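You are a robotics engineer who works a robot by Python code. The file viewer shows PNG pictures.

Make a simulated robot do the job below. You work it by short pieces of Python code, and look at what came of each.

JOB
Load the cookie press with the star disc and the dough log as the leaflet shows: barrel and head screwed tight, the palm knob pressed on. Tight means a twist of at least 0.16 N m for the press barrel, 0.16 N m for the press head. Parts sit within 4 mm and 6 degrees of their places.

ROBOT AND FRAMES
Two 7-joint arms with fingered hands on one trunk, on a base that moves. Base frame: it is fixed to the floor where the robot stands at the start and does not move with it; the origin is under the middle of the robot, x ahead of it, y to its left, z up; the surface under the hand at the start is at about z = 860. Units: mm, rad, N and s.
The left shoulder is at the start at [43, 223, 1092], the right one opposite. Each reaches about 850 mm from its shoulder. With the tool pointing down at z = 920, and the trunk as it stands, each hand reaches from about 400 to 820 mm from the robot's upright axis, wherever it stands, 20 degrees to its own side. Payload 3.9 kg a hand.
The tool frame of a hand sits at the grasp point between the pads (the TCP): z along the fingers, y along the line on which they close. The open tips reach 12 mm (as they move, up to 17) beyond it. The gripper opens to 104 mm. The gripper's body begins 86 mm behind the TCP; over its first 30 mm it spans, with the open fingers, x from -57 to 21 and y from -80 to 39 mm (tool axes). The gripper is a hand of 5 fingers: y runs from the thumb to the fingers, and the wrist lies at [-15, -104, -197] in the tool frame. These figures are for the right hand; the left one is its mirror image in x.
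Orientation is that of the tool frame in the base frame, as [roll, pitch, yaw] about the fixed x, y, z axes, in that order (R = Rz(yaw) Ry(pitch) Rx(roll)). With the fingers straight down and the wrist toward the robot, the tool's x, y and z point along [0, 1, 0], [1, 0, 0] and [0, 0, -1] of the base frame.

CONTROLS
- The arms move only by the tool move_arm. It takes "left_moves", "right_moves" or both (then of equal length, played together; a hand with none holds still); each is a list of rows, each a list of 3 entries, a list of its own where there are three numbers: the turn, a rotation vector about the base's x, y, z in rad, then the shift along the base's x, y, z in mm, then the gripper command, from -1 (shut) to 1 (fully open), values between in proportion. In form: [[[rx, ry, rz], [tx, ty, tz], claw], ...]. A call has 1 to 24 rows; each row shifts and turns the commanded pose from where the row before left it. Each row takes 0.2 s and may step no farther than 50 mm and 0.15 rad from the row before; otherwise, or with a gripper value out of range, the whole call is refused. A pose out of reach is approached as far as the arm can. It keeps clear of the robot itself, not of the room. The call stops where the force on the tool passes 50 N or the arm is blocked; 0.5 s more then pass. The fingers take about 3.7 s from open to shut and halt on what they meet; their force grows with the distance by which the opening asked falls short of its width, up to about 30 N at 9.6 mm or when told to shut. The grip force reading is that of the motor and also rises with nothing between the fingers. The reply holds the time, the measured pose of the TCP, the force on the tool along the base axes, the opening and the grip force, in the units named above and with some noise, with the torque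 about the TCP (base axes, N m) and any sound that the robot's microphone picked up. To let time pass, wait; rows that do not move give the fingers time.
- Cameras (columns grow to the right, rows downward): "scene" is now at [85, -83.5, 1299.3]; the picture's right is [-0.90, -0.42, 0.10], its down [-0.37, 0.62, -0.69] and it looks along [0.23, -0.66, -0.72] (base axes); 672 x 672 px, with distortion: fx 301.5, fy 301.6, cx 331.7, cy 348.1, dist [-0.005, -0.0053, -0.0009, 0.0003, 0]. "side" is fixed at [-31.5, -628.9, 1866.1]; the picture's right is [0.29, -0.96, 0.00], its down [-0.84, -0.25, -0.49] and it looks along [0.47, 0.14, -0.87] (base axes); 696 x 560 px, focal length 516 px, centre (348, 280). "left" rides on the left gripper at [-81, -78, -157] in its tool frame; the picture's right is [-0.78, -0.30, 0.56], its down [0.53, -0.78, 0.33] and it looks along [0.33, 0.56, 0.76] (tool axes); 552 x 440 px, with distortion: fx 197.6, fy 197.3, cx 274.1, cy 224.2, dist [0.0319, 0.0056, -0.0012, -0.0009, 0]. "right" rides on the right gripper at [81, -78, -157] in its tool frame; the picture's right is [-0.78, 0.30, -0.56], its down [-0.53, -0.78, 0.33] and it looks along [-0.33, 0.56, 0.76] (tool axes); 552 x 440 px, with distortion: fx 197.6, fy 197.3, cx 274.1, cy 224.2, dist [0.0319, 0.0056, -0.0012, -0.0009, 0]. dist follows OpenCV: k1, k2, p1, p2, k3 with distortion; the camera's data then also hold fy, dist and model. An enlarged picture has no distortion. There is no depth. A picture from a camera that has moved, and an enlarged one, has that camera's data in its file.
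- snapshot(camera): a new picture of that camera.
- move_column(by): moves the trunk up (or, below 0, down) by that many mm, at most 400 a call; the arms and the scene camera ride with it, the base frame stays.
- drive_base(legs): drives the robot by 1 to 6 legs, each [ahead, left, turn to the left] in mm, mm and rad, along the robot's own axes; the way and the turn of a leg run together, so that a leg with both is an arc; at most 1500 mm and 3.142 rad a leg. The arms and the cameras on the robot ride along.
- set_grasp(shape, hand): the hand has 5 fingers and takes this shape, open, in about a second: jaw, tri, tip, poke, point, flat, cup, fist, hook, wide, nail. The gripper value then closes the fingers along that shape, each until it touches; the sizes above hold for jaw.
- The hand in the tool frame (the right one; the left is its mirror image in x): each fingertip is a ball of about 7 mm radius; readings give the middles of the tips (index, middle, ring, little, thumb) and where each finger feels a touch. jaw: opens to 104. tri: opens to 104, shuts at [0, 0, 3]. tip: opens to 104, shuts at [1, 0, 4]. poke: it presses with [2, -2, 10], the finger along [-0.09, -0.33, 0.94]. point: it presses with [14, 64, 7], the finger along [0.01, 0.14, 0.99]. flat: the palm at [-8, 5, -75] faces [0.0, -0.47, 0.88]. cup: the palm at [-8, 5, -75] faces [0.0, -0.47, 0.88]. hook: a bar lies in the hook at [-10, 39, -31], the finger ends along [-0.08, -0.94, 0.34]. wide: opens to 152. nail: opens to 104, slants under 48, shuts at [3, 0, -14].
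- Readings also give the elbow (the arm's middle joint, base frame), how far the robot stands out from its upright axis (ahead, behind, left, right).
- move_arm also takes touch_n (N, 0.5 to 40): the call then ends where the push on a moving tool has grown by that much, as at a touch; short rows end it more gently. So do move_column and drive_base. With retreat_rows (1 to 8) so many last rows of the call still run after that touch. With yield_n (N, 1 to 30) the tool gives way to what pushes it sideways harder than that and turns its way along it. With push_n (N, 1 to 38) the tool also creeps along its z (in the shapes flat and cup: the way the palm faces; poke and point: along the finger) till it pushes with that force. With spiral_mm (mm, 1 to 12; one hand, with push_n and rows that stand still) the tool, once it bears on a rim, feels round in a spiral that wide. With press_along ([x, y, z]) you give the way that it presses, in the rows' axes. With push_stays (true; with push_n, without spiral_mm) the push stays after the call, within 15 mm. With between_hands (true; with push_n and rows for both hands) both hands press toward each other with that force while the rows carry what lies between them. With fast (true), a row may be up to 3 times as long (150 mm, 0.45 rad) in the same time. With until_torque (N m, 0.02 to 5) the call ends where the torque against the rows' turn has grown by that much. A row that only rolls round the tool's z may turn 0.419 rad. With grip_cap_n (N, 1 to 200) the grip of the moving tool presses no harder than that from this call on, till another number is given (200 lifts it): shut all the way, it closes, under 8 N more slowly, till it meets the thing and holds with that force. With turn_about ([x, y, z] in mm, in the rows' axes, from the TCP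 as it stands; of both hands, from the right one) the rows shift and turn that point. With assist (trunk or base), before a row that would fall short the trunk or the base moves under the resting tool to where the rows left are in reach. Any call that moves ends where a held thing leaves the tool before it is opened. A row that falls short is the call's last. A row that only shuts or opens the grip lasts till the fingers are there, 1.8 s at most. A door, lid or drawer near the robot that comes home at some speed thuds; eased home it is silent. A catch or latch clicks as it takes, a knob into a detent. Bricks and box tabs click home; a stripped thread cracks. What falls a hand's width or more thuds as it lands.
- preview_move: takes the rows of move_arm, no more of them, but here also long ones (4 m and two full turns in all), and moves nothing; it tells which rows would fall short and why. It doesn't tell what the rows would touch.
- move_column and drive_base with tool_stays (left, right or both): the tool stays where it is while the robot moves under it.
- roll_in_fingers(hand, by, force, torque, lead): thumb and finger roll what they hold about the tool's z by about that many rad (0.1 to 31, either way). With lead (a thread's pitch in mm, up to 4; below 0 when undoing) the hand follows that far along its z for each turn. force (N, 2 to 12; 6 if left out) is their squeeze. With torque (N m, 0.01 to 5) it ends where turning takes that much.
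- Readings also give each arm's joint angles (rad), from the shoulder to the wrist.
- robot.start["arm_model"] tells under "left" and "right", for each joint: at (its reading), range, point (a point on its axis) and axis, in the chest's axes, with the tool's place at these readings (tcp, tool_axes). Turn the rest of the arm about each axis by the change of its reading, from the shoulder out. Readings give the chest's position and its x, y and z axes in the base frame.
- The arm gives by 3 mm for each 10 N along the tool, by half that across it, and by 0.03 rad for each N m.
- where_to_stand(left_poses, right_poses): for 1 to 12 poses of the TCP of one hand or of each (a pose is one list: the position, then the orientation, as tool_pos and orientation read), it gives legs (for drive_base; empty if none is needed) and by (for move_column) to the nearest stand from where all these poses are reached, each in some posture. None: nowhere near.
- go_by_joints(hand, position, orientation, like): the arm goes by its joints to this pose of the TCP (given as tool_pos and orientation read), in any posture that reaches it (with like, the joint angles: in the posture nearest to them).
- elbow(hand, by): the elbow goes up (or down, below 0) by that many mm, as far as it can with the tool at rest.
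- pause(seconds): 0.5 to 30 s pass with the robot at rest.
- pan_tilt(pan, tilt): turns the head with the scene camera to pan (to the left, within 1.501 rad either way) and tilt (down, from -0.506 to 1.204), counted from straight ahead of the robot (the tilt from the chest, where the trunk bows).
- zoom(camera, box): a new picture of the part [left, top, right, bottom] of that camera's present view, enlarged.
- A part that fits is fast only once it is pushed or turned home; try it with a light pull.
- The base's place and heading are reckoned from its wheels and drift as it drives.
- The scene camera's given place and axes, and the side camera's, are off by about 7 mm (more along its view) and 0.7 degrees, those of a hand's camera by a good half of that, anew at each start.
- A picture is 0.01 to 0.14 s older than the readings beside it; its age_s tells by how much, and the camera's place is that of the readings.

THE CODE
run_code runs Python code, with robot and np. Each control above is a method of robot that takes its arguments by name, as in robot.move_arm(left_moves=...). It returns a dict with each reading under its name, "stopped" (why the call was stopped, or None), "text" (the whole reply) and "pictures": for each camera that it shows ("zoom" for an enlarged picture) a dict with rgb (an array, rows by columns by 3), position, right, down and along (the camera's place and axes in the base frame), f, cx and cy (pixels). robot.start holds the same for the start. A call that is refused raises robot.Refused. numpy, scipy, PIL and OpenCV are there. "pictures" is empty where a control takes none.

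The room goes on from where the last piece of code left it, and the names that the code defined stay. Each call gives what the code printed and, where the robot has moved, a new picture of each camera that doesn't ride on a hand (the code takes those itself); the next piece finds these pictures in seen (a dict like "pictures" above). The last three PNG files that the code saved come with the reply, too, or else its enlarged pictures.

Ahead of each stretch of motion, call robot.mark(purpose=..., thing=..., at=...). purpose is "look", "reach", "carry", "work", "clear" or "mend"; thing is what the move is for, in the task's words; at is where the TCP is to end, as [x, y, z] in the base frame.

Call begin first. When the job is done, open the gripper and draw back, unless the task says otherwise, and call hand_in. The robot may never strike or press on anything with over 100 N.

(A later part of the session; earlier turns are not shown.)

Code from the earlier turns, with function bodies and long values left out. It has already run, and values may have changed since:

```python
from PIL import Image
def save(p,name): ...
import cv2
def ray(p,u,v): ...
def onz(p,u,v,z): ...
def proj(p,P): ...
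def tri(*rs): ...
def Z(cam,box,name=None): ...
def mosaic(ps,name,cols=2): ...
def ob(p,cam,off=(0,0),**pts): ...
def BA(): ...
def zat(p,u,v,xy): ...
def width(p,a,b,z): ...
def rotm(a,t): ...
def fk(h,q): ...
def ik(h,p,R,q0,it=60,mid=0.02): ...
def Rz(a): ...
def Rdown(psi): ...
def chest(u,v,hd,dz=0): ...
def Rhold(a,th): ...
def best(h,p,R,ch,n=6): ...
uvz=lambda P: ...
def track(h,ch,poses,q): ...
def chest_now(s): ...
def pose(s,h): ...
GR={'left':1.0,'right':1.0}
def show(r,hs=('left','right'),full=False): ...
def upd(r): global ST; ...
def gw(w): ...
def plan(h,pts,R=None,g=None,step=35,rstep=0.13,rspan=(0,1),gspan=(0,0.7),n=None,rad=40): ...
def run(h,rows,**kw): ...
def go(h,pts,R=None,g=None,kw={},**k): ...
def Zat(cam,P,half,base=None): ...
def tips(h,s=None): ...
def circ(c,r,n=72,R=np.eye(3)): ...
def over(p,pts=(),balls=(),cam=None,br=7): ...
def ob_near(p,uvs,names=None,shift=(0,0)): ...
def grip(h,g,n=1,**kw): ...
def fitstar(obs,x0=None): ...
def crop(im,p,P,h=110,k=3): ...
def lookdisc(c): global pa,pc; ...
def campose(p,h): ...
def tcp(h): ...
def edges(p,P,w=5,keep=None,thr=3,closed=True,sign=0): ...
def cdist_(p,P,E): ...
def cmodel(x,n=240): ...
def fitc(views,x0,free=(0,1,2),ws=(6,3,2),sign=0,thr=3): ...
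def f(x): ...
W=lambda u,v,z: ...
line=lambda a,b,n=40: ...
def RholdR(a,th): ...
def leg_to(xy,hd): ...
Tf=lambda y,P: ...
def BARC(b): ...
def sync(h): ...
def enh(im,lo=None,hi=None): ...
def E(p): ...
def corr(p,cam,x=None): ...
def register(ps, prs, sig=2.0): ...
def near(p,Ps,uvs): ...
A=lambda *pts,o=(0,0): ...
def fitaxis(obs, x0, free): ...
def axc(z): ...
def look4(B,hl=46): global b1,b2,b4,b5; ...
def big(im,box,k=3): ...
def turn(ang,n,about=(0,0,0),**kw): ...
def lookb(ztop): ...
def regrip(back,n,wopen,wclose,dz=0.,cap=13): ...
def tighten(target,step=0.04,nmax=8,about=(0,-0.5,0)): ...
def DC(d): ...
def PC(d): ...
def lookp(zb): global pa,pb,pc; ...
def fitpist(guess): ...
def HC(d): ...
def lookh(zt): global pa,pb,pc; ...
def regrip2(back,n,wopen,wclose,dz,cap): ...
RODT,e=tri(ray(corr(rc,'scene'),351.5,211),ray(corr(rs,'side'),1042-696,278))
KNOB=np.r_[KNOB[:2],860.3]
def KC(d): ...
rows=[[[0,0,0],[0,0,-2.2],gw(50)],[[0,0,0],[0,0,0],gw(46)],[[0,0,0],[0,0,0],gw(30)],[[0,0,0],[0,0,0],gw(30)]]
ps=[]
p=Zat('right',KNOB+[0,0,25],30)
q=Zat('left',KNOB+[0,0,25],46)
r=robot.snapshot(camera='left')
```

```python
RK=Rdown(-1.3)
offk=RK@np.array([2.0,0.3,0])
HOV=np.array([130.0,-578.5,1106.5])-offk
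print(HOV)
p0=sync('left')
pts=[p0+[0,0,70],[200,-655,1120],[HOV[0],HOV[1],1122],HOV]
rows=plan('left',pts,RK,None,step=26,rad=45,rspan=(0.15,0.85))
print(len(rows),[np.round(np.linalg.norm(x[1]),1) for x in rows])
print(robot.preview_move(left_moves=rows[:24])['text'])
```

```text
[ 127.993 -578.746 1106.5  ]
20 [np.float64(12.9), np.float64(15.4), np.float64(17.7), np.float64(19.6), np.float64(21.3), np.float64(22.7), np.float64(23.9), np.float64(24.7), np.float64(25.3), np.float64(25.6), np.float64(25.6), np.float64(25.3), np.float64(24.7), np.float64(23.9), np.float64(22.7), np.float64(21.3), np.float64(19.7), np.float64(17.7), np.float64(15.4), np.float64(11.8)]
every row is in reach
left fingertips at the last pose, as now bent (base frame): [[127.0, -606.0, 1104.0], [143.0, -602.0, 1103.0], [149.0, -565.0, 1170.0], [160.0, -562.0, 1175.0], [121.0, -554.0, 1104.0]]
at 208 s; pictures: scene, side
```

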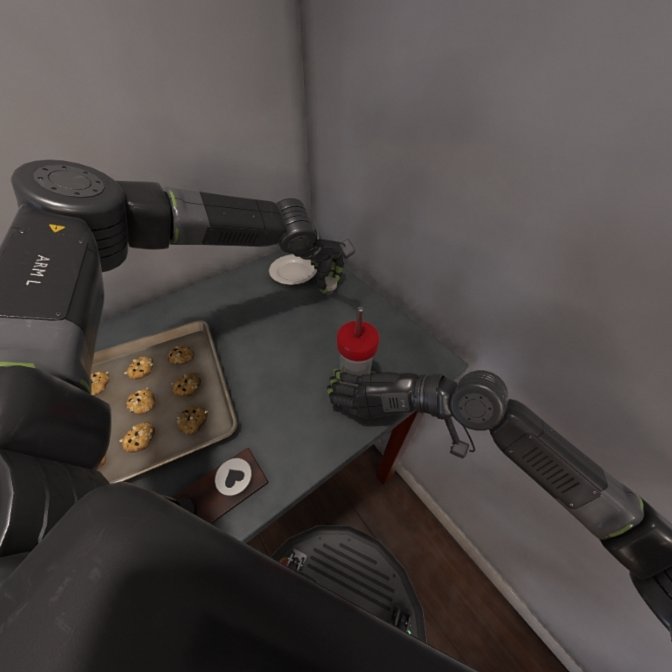

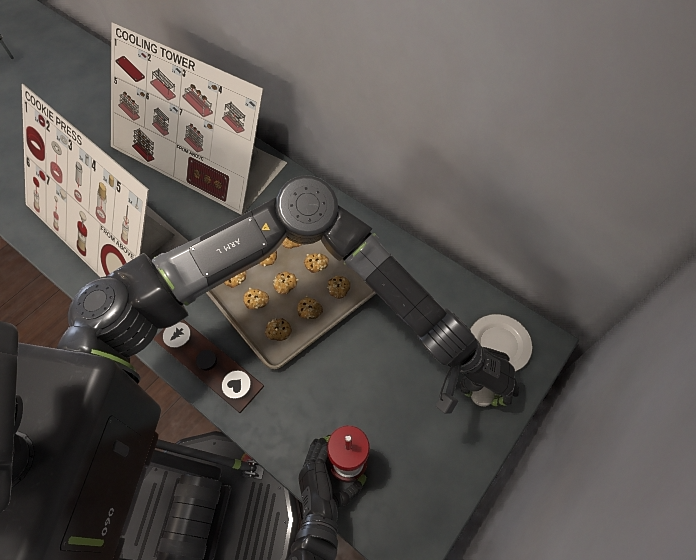

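```python
robot.mark(purpose='carry',thing='palm knob',at=list(map(float,HOV)))
g=GR['left']
r=run('left',[[[0,0,0],[0,0,d],g] for d in (4,8,12)]);show(r,['left'])
t=r.get('left_touch')
if t and all(t[i] is not None for i in (0,1,4)) and r['left_gripper_width']>36.5 and not r['stopped']:
    p0=sync('left')
    r=go('left',[p0+[0,0,45],[200,-655,1120],[HOV[0],HOV[1],1122],HOV],RK,None,step=26,rad=45,rspan=(0.1,0.85))
    print(sync('left'))
    ps=[];P_={}
    for cam,half in (('scene',56),('side',58),('left',70),('right',46)):
        p=Zat(cam,RODT+[0,0,15],half); P_[cam]=p; ps.append(p)
    mosaic(ps,'a.png')
```

```text
t 208.6 stopped: None
  ! left joints allow a turn about the tool's z of: [1.396, -1.92]
left [ 318.  -789.7  914.7] psi -1.502 z [ 0.    -0.002 -1.   ] F [-0.3, 0.7, 0.4] T [0.03, -0.02, 0.03] w 36.7 gf 6.8
   tips [[-7.6, 25.1, 4.0], [9.4, 27.1, 3.9], [25.2, -3.7, -66.0], [37.9, -6.4, -70.2], [1.2, -25.3, 3.2]] {'left_touch': [[-6.2, 20.9, 4.3], [7.7, 22.6, 5.5], None, None, [1.6, -19.7, 4.7]], "left joints allow a turn about the tool's z of": [1.396, -1.92]}
t 212.8 stopped: None
  ! left joints allow a turn about the tool's z of: [4.189, -2.094]
left [ 128.4 -579.9 1107.1] psi -1.298 z [-0.002  0.001 -1.   ] F [-0.3, 0.2, -0.1] T [0.03, 0.01, 0.02] w 37.1 gf 6.7
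   tips [[-7.7, 25.3, 4.3], [9.1, 27.0, 3.0], [25.2, -3.7, -66.0], [37.9, -6.4, -70.2], [1.2, -25.3, 3.2]] {'left_touch': [[-5.9, 21.3, 5.0], [8.2, 21.8, 3.3], None, None, [0.9, -20.4, 4.1]], "left joints allow a turn about the tool's z of": [4.189, -2.094]}
   q [2.395, 0.672, -1.887, 2.232, 1.511, -1.407, 1.658] elbow uvz [ 502. -204. 1350.] chest [-47.8, -193.8, 1166.6]
[ 127.412 -579.574 1106.45 ]
at 213 s; pictures: scene, side, a.png
```

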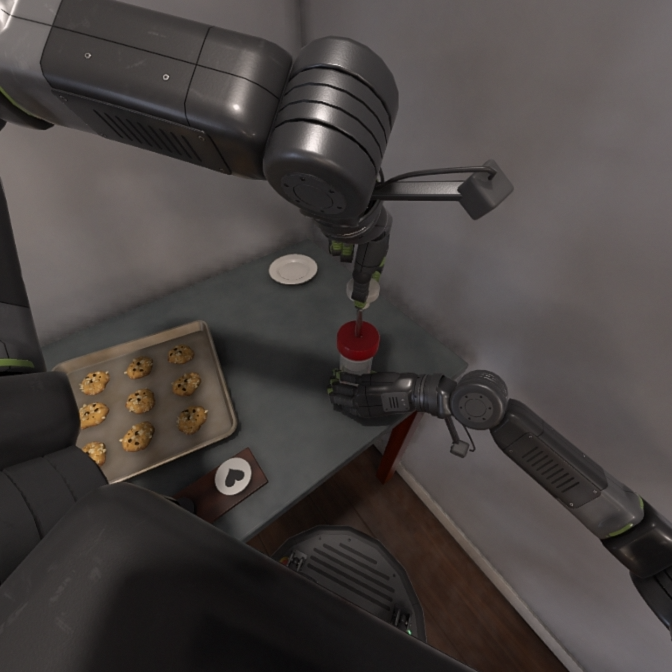

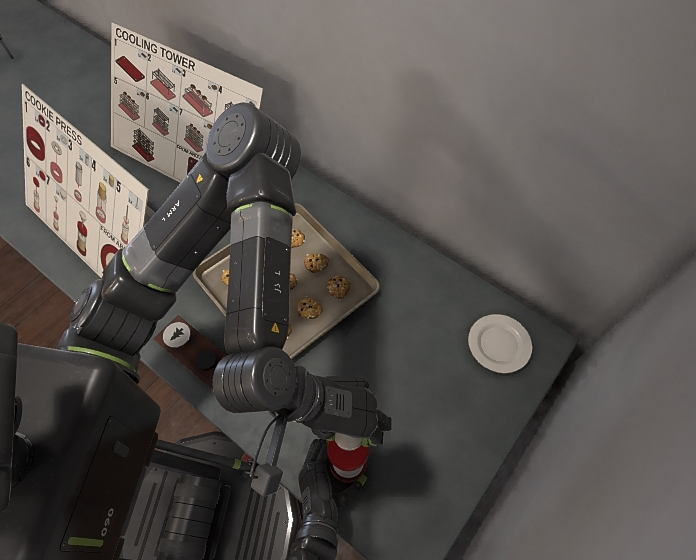

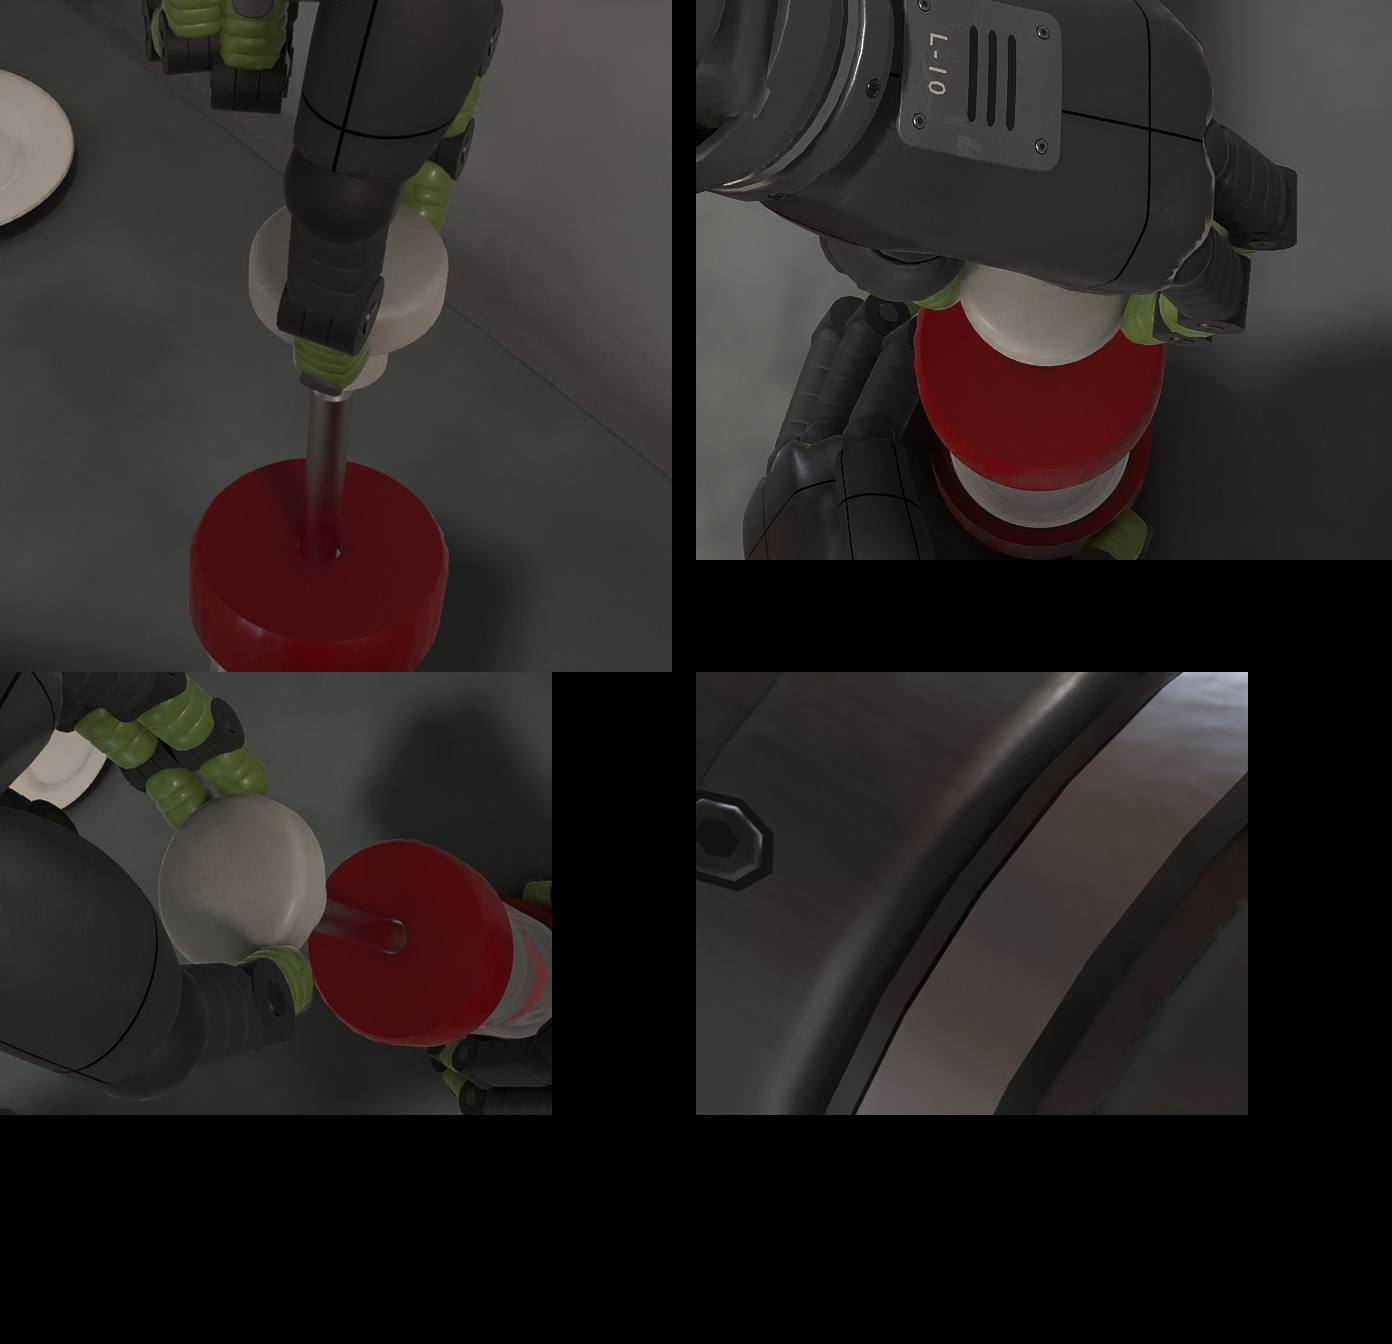

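```python
def KC2(d): return [circ(d+[0,0,30.5],20.7),circ(d+[0,0,22.0],22.3),circ(d,11,36)]
foot=np.array([RODT[0],RODT[1],1106.5-28.8])
rod=[np.vstack([circ(np.array([RODT[0],RODT[1],z]),5,24) for z in (1012,1040,1069.5)]),circ(np.array([RODT[0],RODT[1],1012]),31.5,60)]
ims=[]
ims.append(big(over(P_['scene'],KC2(foot)+rod),[180,180,480,660],2))
ims.append(big(over(P_['side'],KC2(foot)+rod),[190,200,500,560],2))
ims.append(big(over(P_['left'],KC2(foot)+rod),[140,100,540,400],2))
mosaic(ims,'a.png',3)
mosaic([big(P_['scene']['rgb'],[230,180,470,440],3),big(P_['side']['rgb'],[220,220,470,500],3)],'b.png')
```

```text
at 213 s; pictures: b.png
```

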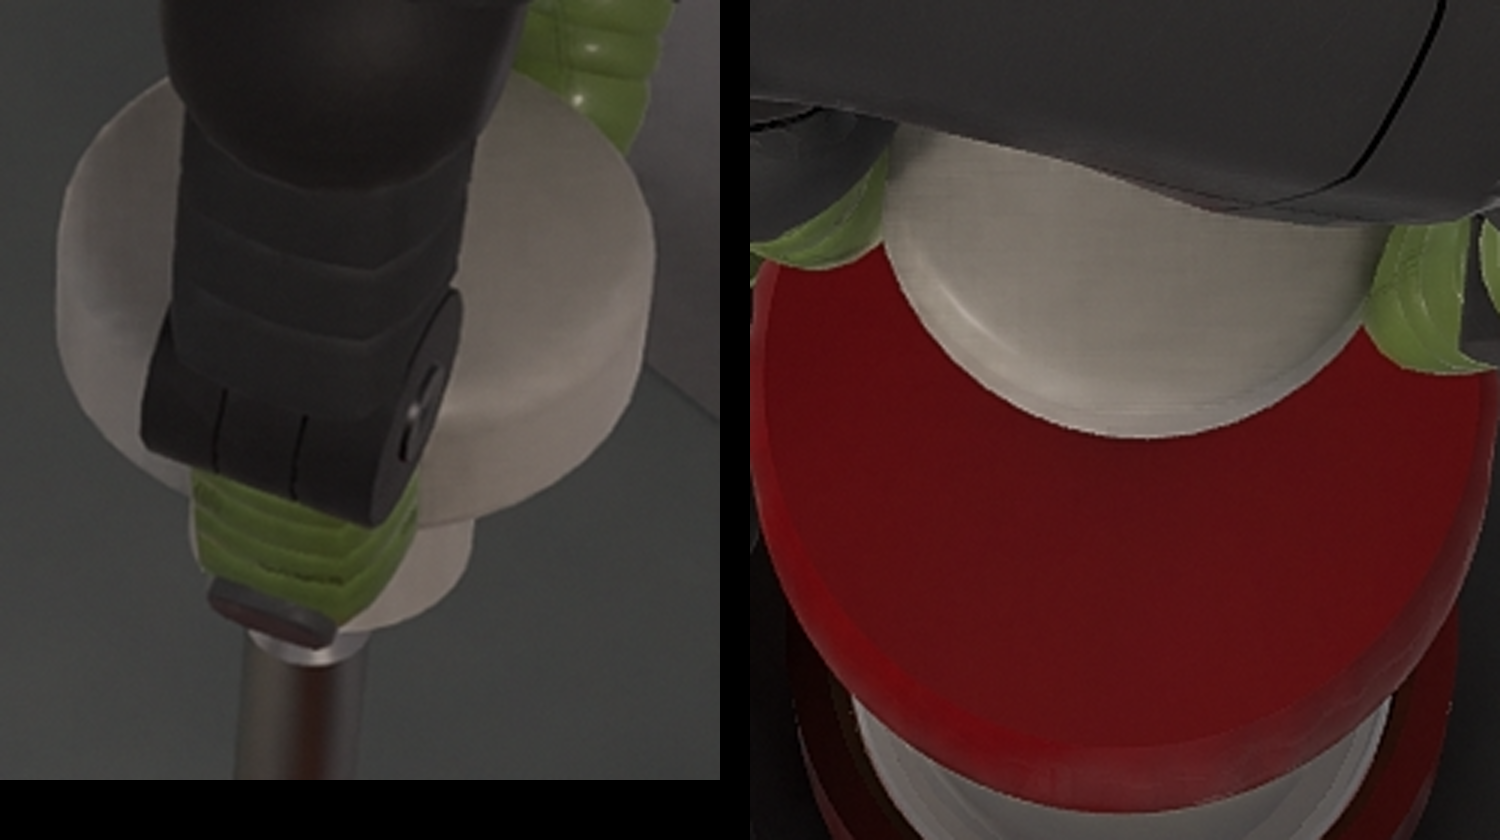

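```python
mosaic(ims,'c.png',3)
```

```text
at 213 s; pictures: none, as the robot has not moved
```

```python
mosaic([ims[0],ims[1]],'a.png',2); mosaic([ims[2]],'b.png',1)
```

```text
at 213 s; pictures: a.png, b.png
```

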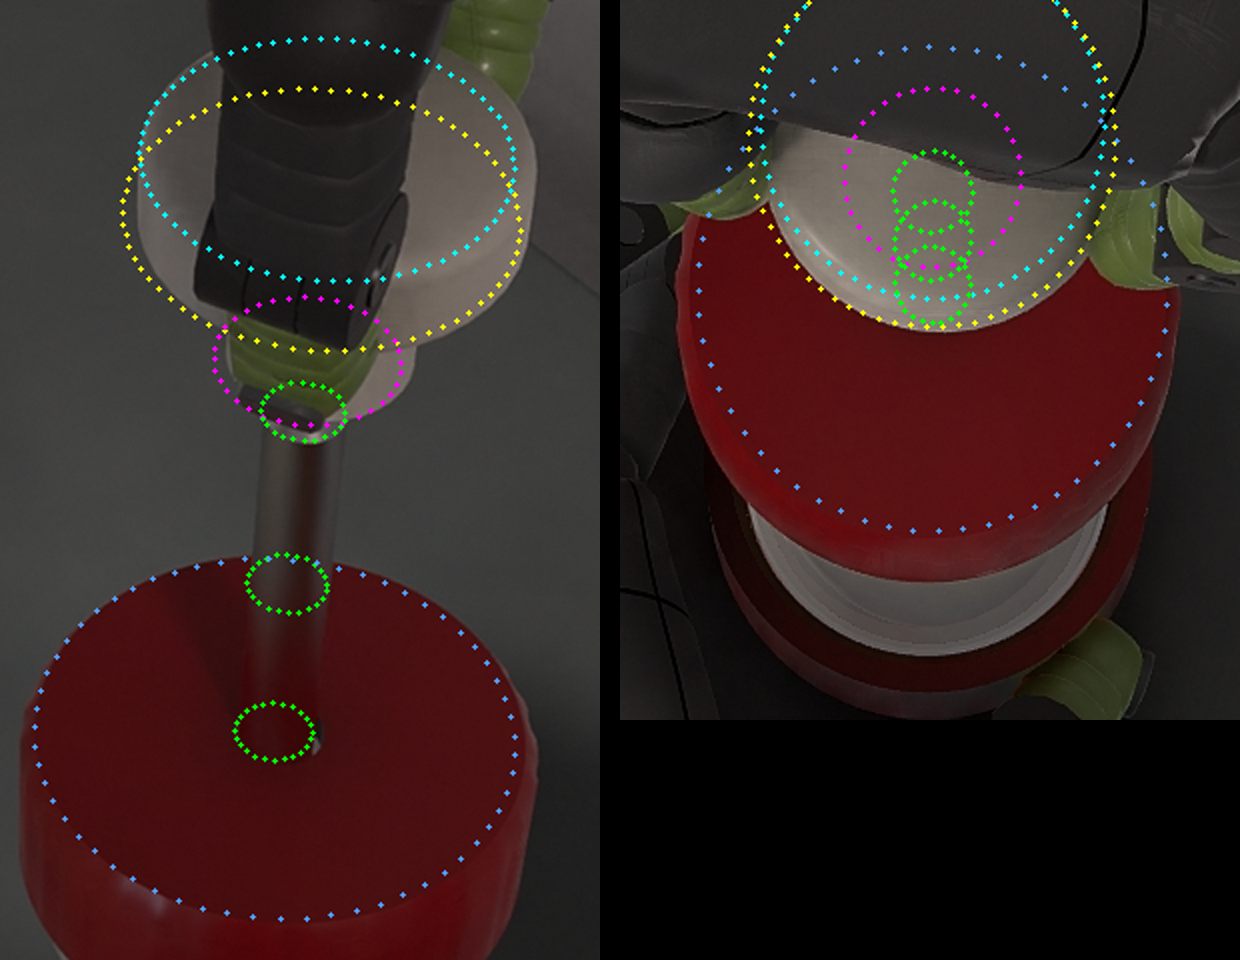

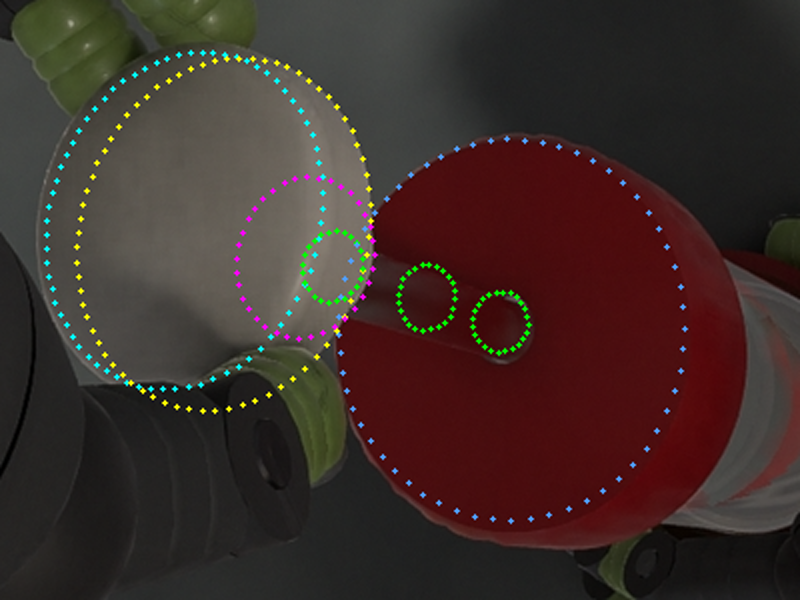

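```python
robot.mark(purpose='carry',thing='palm knob',at=[129.3,-577.5,1095])
g=GR['left']
r=run('left',[[[0,0,0],[1.3,1.3,-3.5],g]]);show(r,['left'])
def lookk():
    global P_
    p0=sync('left');print('tcp',p0);P_={}
    for cam,half in (('scene',56),('side',58),('left',70)): P_[cam]=Zat(cam,RODT+[0,0,15],half)
    foot=np.array([RODT[0],RODT[1],p0[2]-28.8])
    a=big(over(P_['scene'],KC2(foot)+rod),[180,180,480,660],2)
    b=big(over(P_['side'],KC2(foot)+rod),[190,240,500,460],2)
    c=big(over(P_['left'],KC2(foot)+rod),[140,100,450,360],2)
    Image.fromarray(np.hstack([a,np.vstack([b,c])])).save('a.png')
lookk()
```

```text
t 213.5 stopped: None
  ! left joints allow a turn about the tool's z of: [4.189, -2.094]
left [ 128.7 -577.7 1104. ] psi -1.298 z [-0.003  0.002 -1.   ] F [-0.3, 0.5, 0.0] T [0.01, 0.0, -0.01] w 37.1 gf 6.9
   tips [[-7.7, 25.3, 4.3], [9.1, 27.0, 3.0], [25.2, -3.7, -66.0], [37.9, -6.4, -70.2], [1.2, -25.3, 3.2]] {'left_touch': [[-6.4, 21.4, 5.1], [7.5, 21.9, 4.1], None, None, [1.4, -20.2, 3.0]], "left joints allow a turn about the tool's z of": [4.189, -2.094]}
tcp [ 129.048 -578.055 1103.372]
at 214 s; pictures: scene, side, a.png
```

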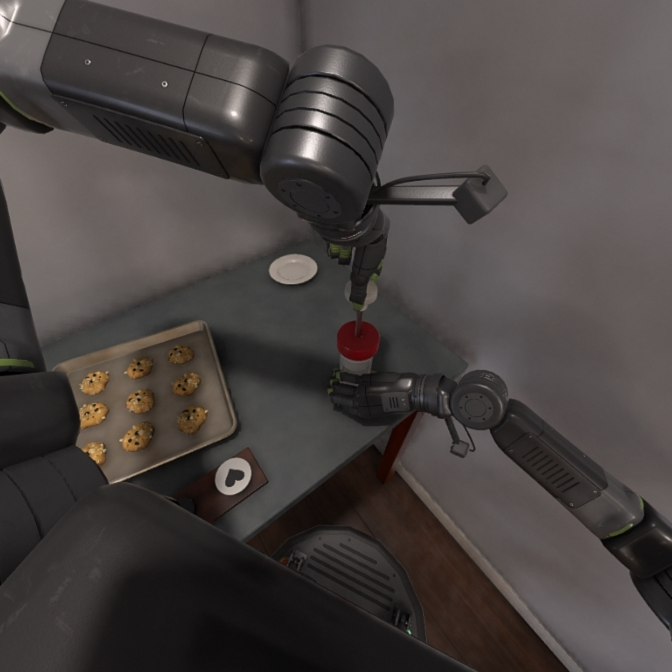

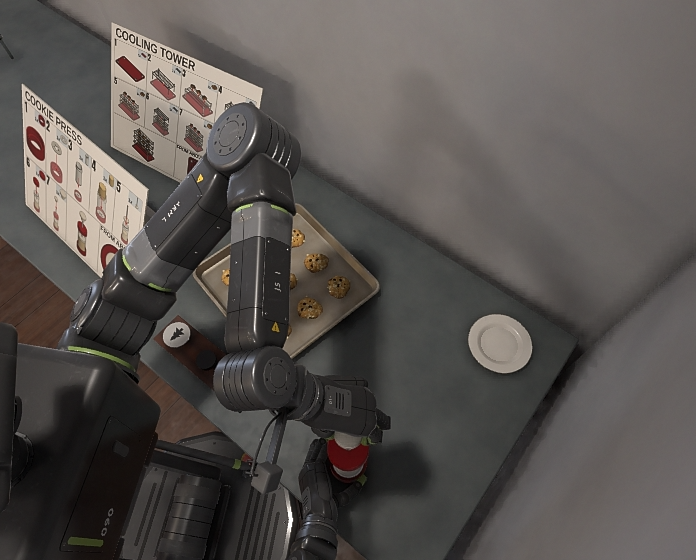

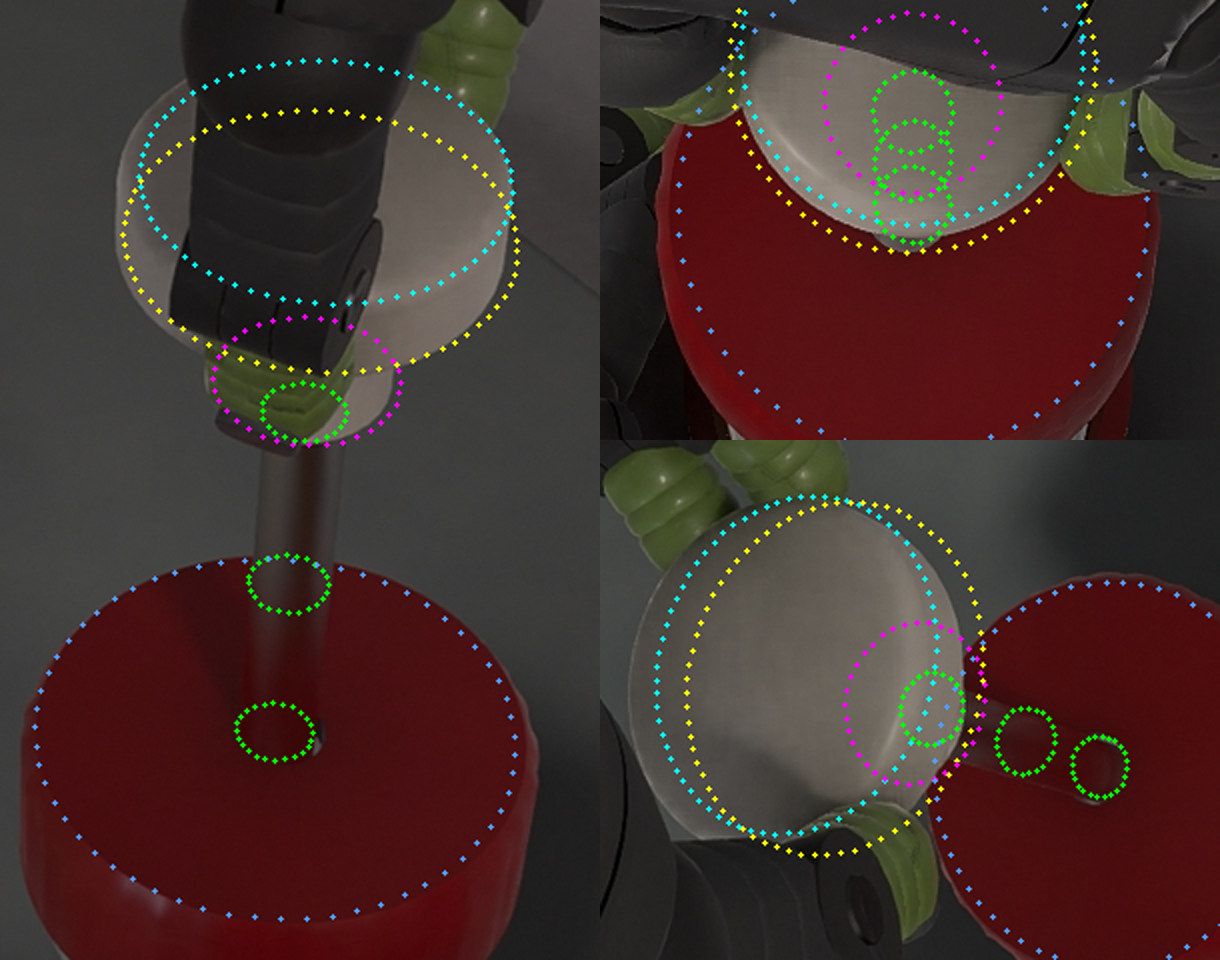

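```python
robot.mark(purpose='carry',thing='palm knob',at=[128.6,-578.2,1084])
g=GR['left']
rows=[[[0,0,0],[-0.4,-0.1,-2],g]]+[[[0,0,0],[0,0,-2],g]]*9
r=run('left',rows,touch_n=2.5);show(r)
lookk()
```

```text
t 216.4 stopped: stopped in row 10 (left hand): the force on the tool changed by as much as was asked; the commanded pose now lies on the row's line, as far along as the tool got
  ! left joints allow a turn about the tool's z of: [4.189, -2.094]
  ! stopped in row 10 (left hand): the force on the tool changed by as much as was asked; the commanded pose now lies on the row's line, as far along as the tool got
left [ 130.1 -578.5 1086. ] psi -1.298 z [-0.002  0.001 -1.   ] F [-0.3, 0.5, 0.3] T [-0.01, 0.02, -0.03] w 36.9 gf 8.3
   tips [[-8.8, 24.9, 4.0], [9.1, 27.0, 3.0], [25.2, -3.7, -66.0], [37.9, -6.4, -70.2], [1.2, -25.3, 3.2]] {'left_touch': [[-7.4, 21.2, 5.3], [7.8, 22.2, 3.5], None, None, [1.7, -19.6, 4.2]], "left joints allow a turn about the tool's z of": [4.189, -2.094]}
right [ 126.3 -578.   877.9] psi 0.998 z [ 0.719 -0.465 -0.517] F [0.6, -0.6, 1.0] T [-0.06, 0.05, 0.02] w 60.3 gf 14.4
   tips [[6.6, 39.3, 4.0], [-11.4, 38.8, 4.0], [-26.7, 32.0, -0.3], [-42.9, 35.3, -11.6], [-0.5, -38.2, 3.8]] {'right_touch': [[5.9, 34.3, 4.0], [-10.8, 33.8, 4.1], [-26.6, 27.5, -1.5], None, [-0.2, -32.6, 2.8]]}
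tcp [ 129.224 -579.176 1085.357]
at 216 s; pictures: scene, side, a.png
```

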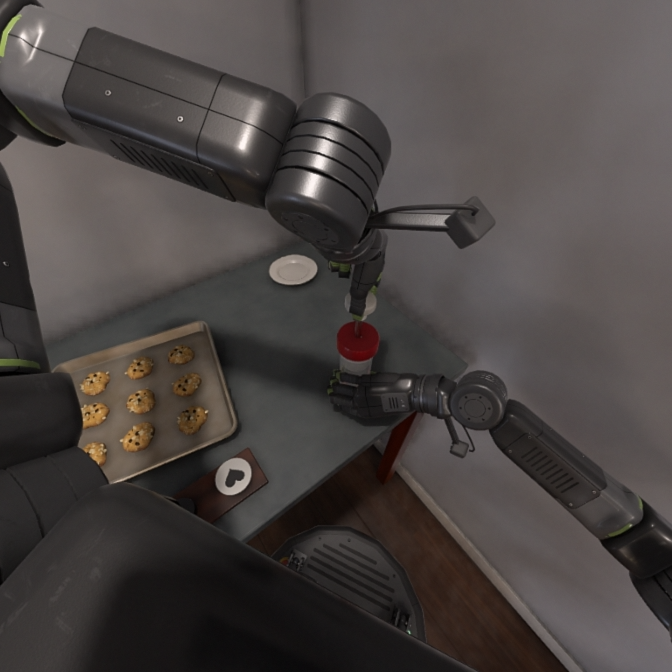

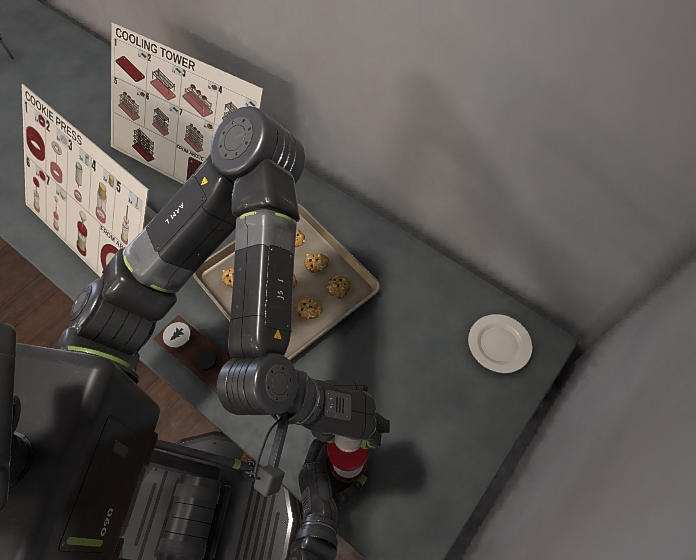

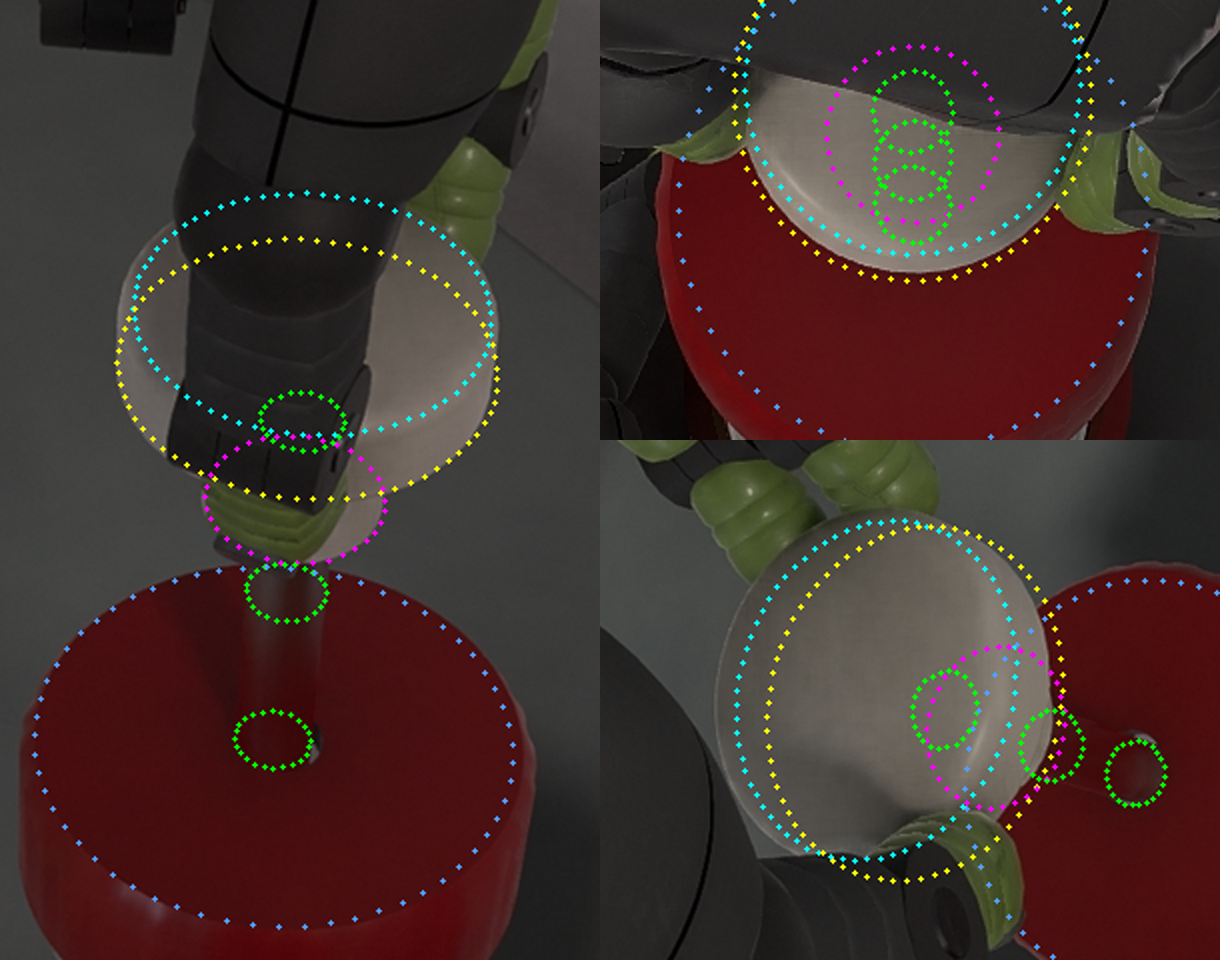

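```python
robot.mark(purpose='work',thing='palm knob',at=[129.2,-578.7,1081])
PK0=dict(P_)
g=gw(26)
r=run('left',[[[0,0,0],[0,0,0],g]]*10,grip_cap_n=20,push_n=14);show(r)
lookk()
```

```text
t 219.1 stopped: None
  ! left joints allow a turn about the tool's z of: [4.363, -2.094]
  ! heard: snap
left [ 128.5 -578.3 1083.1] psi -1.295 z [ 0.    -0.005 -1.   ] F [-0.4, -0.3, 12.1] T [-0.04, -0.05, -0.01] w 34.8 gf 19.9
   tips [[-9.3, 24.5, 3.8], [9.1, 26.1, 1.8], [25.2, -3.7, -66.0], [37.9, -6.4, -70.2], [-1.0, -24.9, 2.9]] {'left_mean force': [-1.2, 0.07, 13.49], 'left_touch': [[-7.4, 20.9, 5.7], [8.0, 22.8, 3.6], None, None, [0.9, -19.5, 3.6]], "left joints allow a turn about the tool's z of": [4.363, -2.094]}
right [ 126.2 -577.7  877.8] psi 0.998 z [ 0.719 -0.465 -0.517] F [0.5, -1.3, -0.7] T [-0.03, 0.04, 0.01] w 60.3 gf 15.0
   tips [[6.6, 39.3, 4.0], [-11.4, 38.8, 4.0], [-27.8, 32.0, 0.4], [-42.9, 35.3, -11.6], [-0.5, -38.2, 3.8]] {'right_mean force': [1.32, -1.57, -0.07], 'right_touch': [[6.4, 33.6, 3.8], [-10.5, 34.7, 4.8], [-27.0, 27.5, -2.4], None, [0.4, -33.0, 2.5]]}
tcp [ 127.688 -578.625 1082.712]
at 219 s; pictures: scene, side, a.png
```

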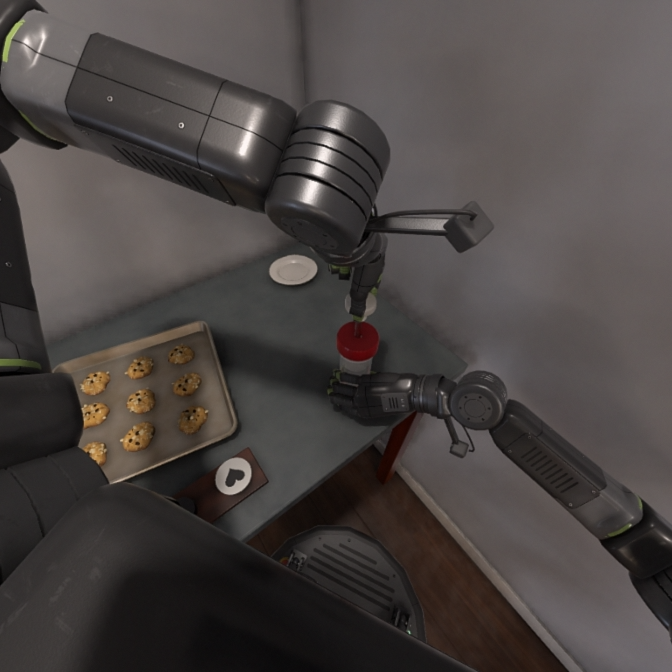

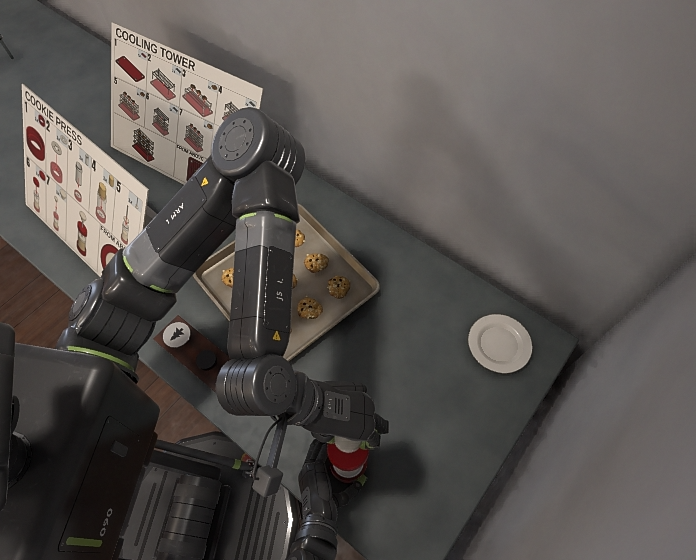

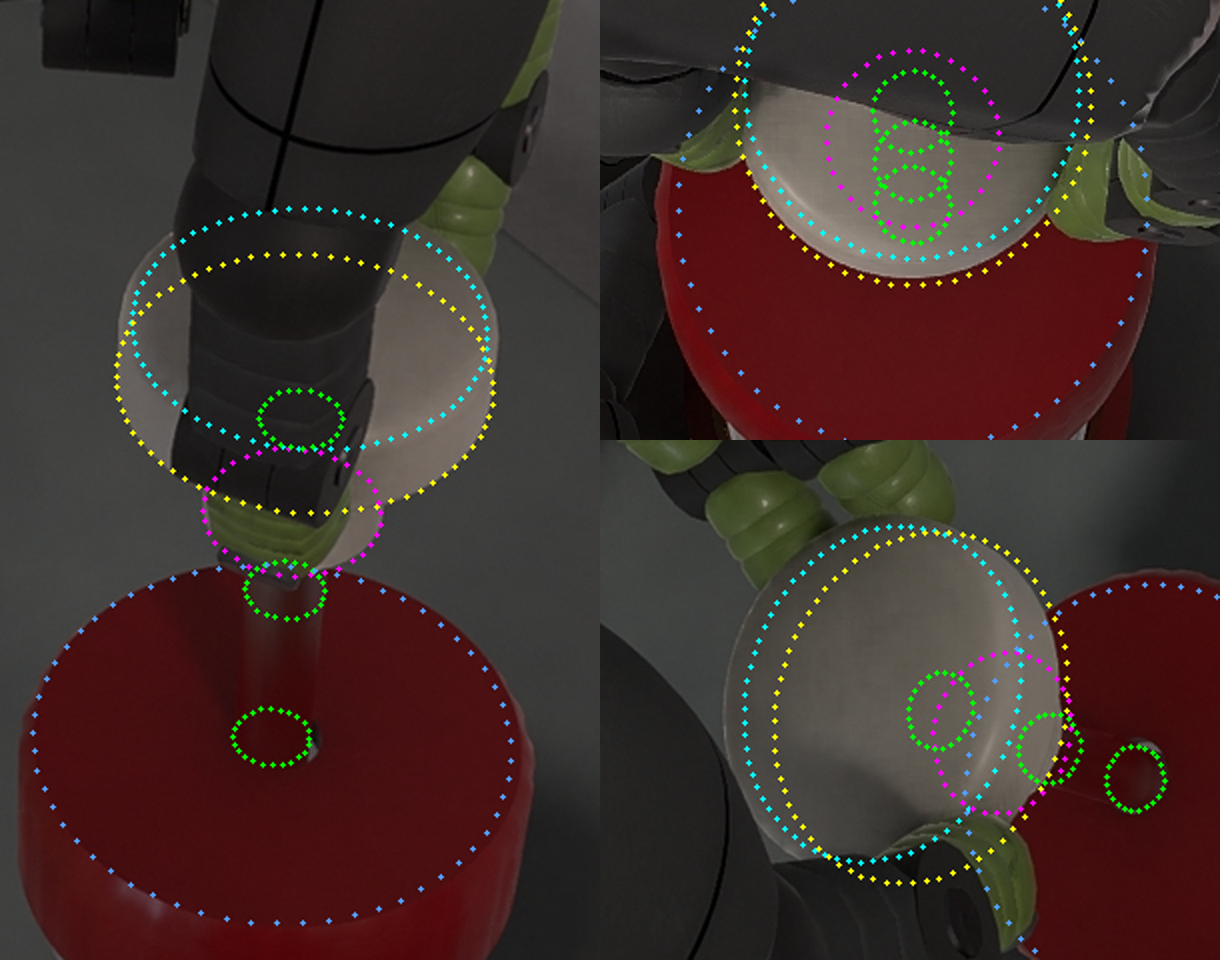

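```python
PP=np.array([RODT[0],RODT[1],950])
B0=[Zat('right',PP,90),Zat('scene',PP,56),Zat('left',PP,46)]
mosaic(B0+[robot.snapshot(camera='right')['pictures']['right']],'a.png')
```

```text
at 219 s; pictures: a.png
```

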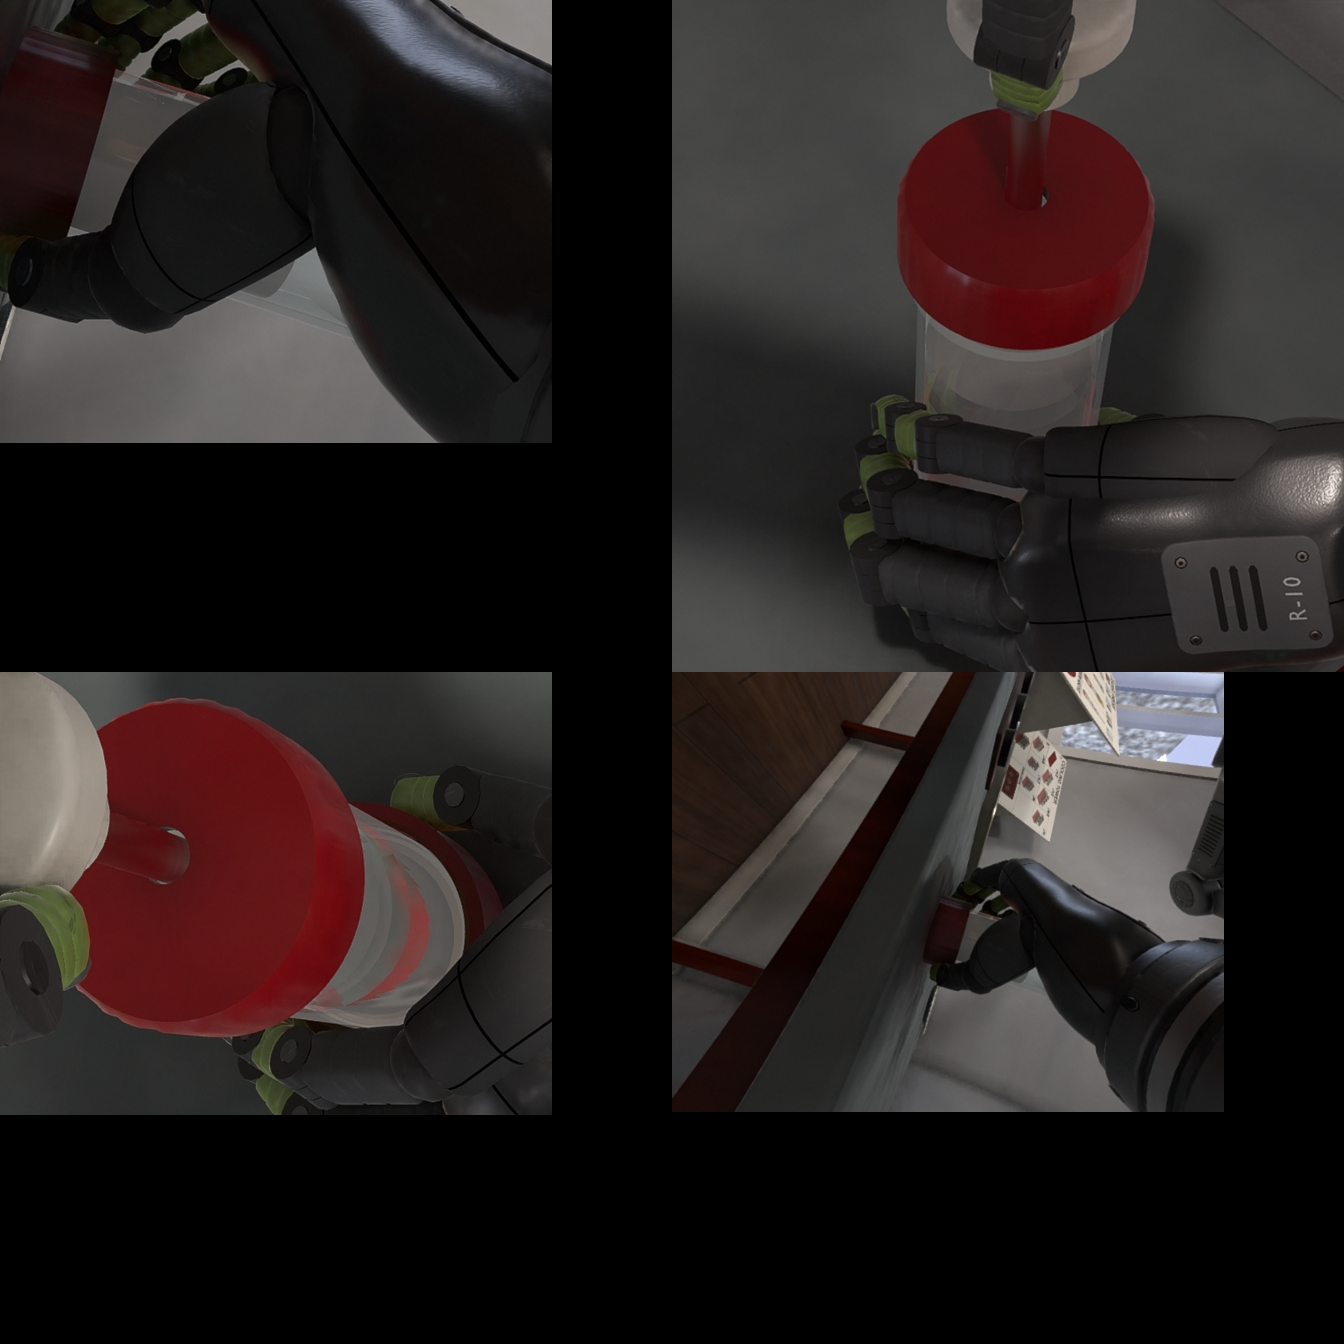

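```python
robot.mark(purpose='work',thing='palm knob',at=[128.5,-578.5,1088])
g=GR['left']
r=run('left',[[[0,0,0],[0,0,2.0],g]]*2);show(r,['left'])
r=run('left',[[[0,0,0],[0,0,1.5],g]]*3,touch_n=4);show(r)
print(sync('left'))
B1=[Zat('right',PP,90),Zat('scene',PP,56)]
mosaic([big(B0[0]['rgb'],[200,200,380,380],3),big(B1[0]['rgb'],[200,200,380,380],3),big(B0[1]['rgb'],[220,200,490,470],2),big(B1[1]['rgb'],[220,200,490,470],2)],'a.png')
```

```text
t 220.0 stopped: None
  ! left joints allow a turn about the tool's z of: [4.363, -2.094]
left [ 128.8 -578.6 1083.6] psi -1.297 z [-0.001 -0.002 -1.   ] F [-1.7, 0.0, 7.3] T [-0.05, -0.04, -0.03] w 34.3 gf 20.2
   tips [[-9.3, 24.5, 3.8], [9.1, 26.1, 1.8], [25.2, -3.7, -66.0], [37.9, -6.4, -70.2], [-1.0, -24.9, 2.9]] {'left_touch': [[-7.6, 20.4, 4.9], [8.2, 22.2, 3.4], None, None, [0.5, -20.0, 3.0]], "left joints allow a turn about the tool's z of": [4.363, -2.094]}
t 221.1 stopped: None
  ! left joints allow a turn about the tool's z of: [4.189, -2.094]
left [ 128.9 -577.8 1084.6] psi -1.297 z [ 0.002  0.004 -1.   ] F [-1.0, 0.1, 0.0] T [-0.04, 0.0, 0.01] w 34.3 gf 13.8
   tips [[-9.1, 24.9, 4.2], [8.3, 25.8, 4.1], [25.2, -3.7, -66.0], [36.8, -6.0, -71.1], [-1.0, -24.9, 2.9]] {'left_touch': [[-8.2, 19.9, 4.8], [7.6, 21.6, 3.3], None, None, [0.9, -20.2, 4.3]], "left joints allow a turn about the tool's z of": [4.189, -2.094]}
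right [ 126.2 -577.9  877.9] psi 0.998 z [ 0.719 -0.465 -0.517] F [1.3, 0.6, -0.2] T [-0.02, 0.01, -0.01] w 60.3 gf 14.8
   tips [[6.6, 39.3, 4.0], [-11.4, 38.8, 4.0], [-26.9, 31.5, -0.6], [-42.9, 35.3, -11.6], [-0.5, -37.1, 3.2]] {'right_touch': [[6.4, 33.5, 3.1], [-10.4, 33.4, 3.9], [-25.9, 27.2, -2.8], None, [-0.3, -32.3, 3.0]]}
[ 128.534 -578.262 1084.142]
at 221 s; pictures: scene, side, a.png
```

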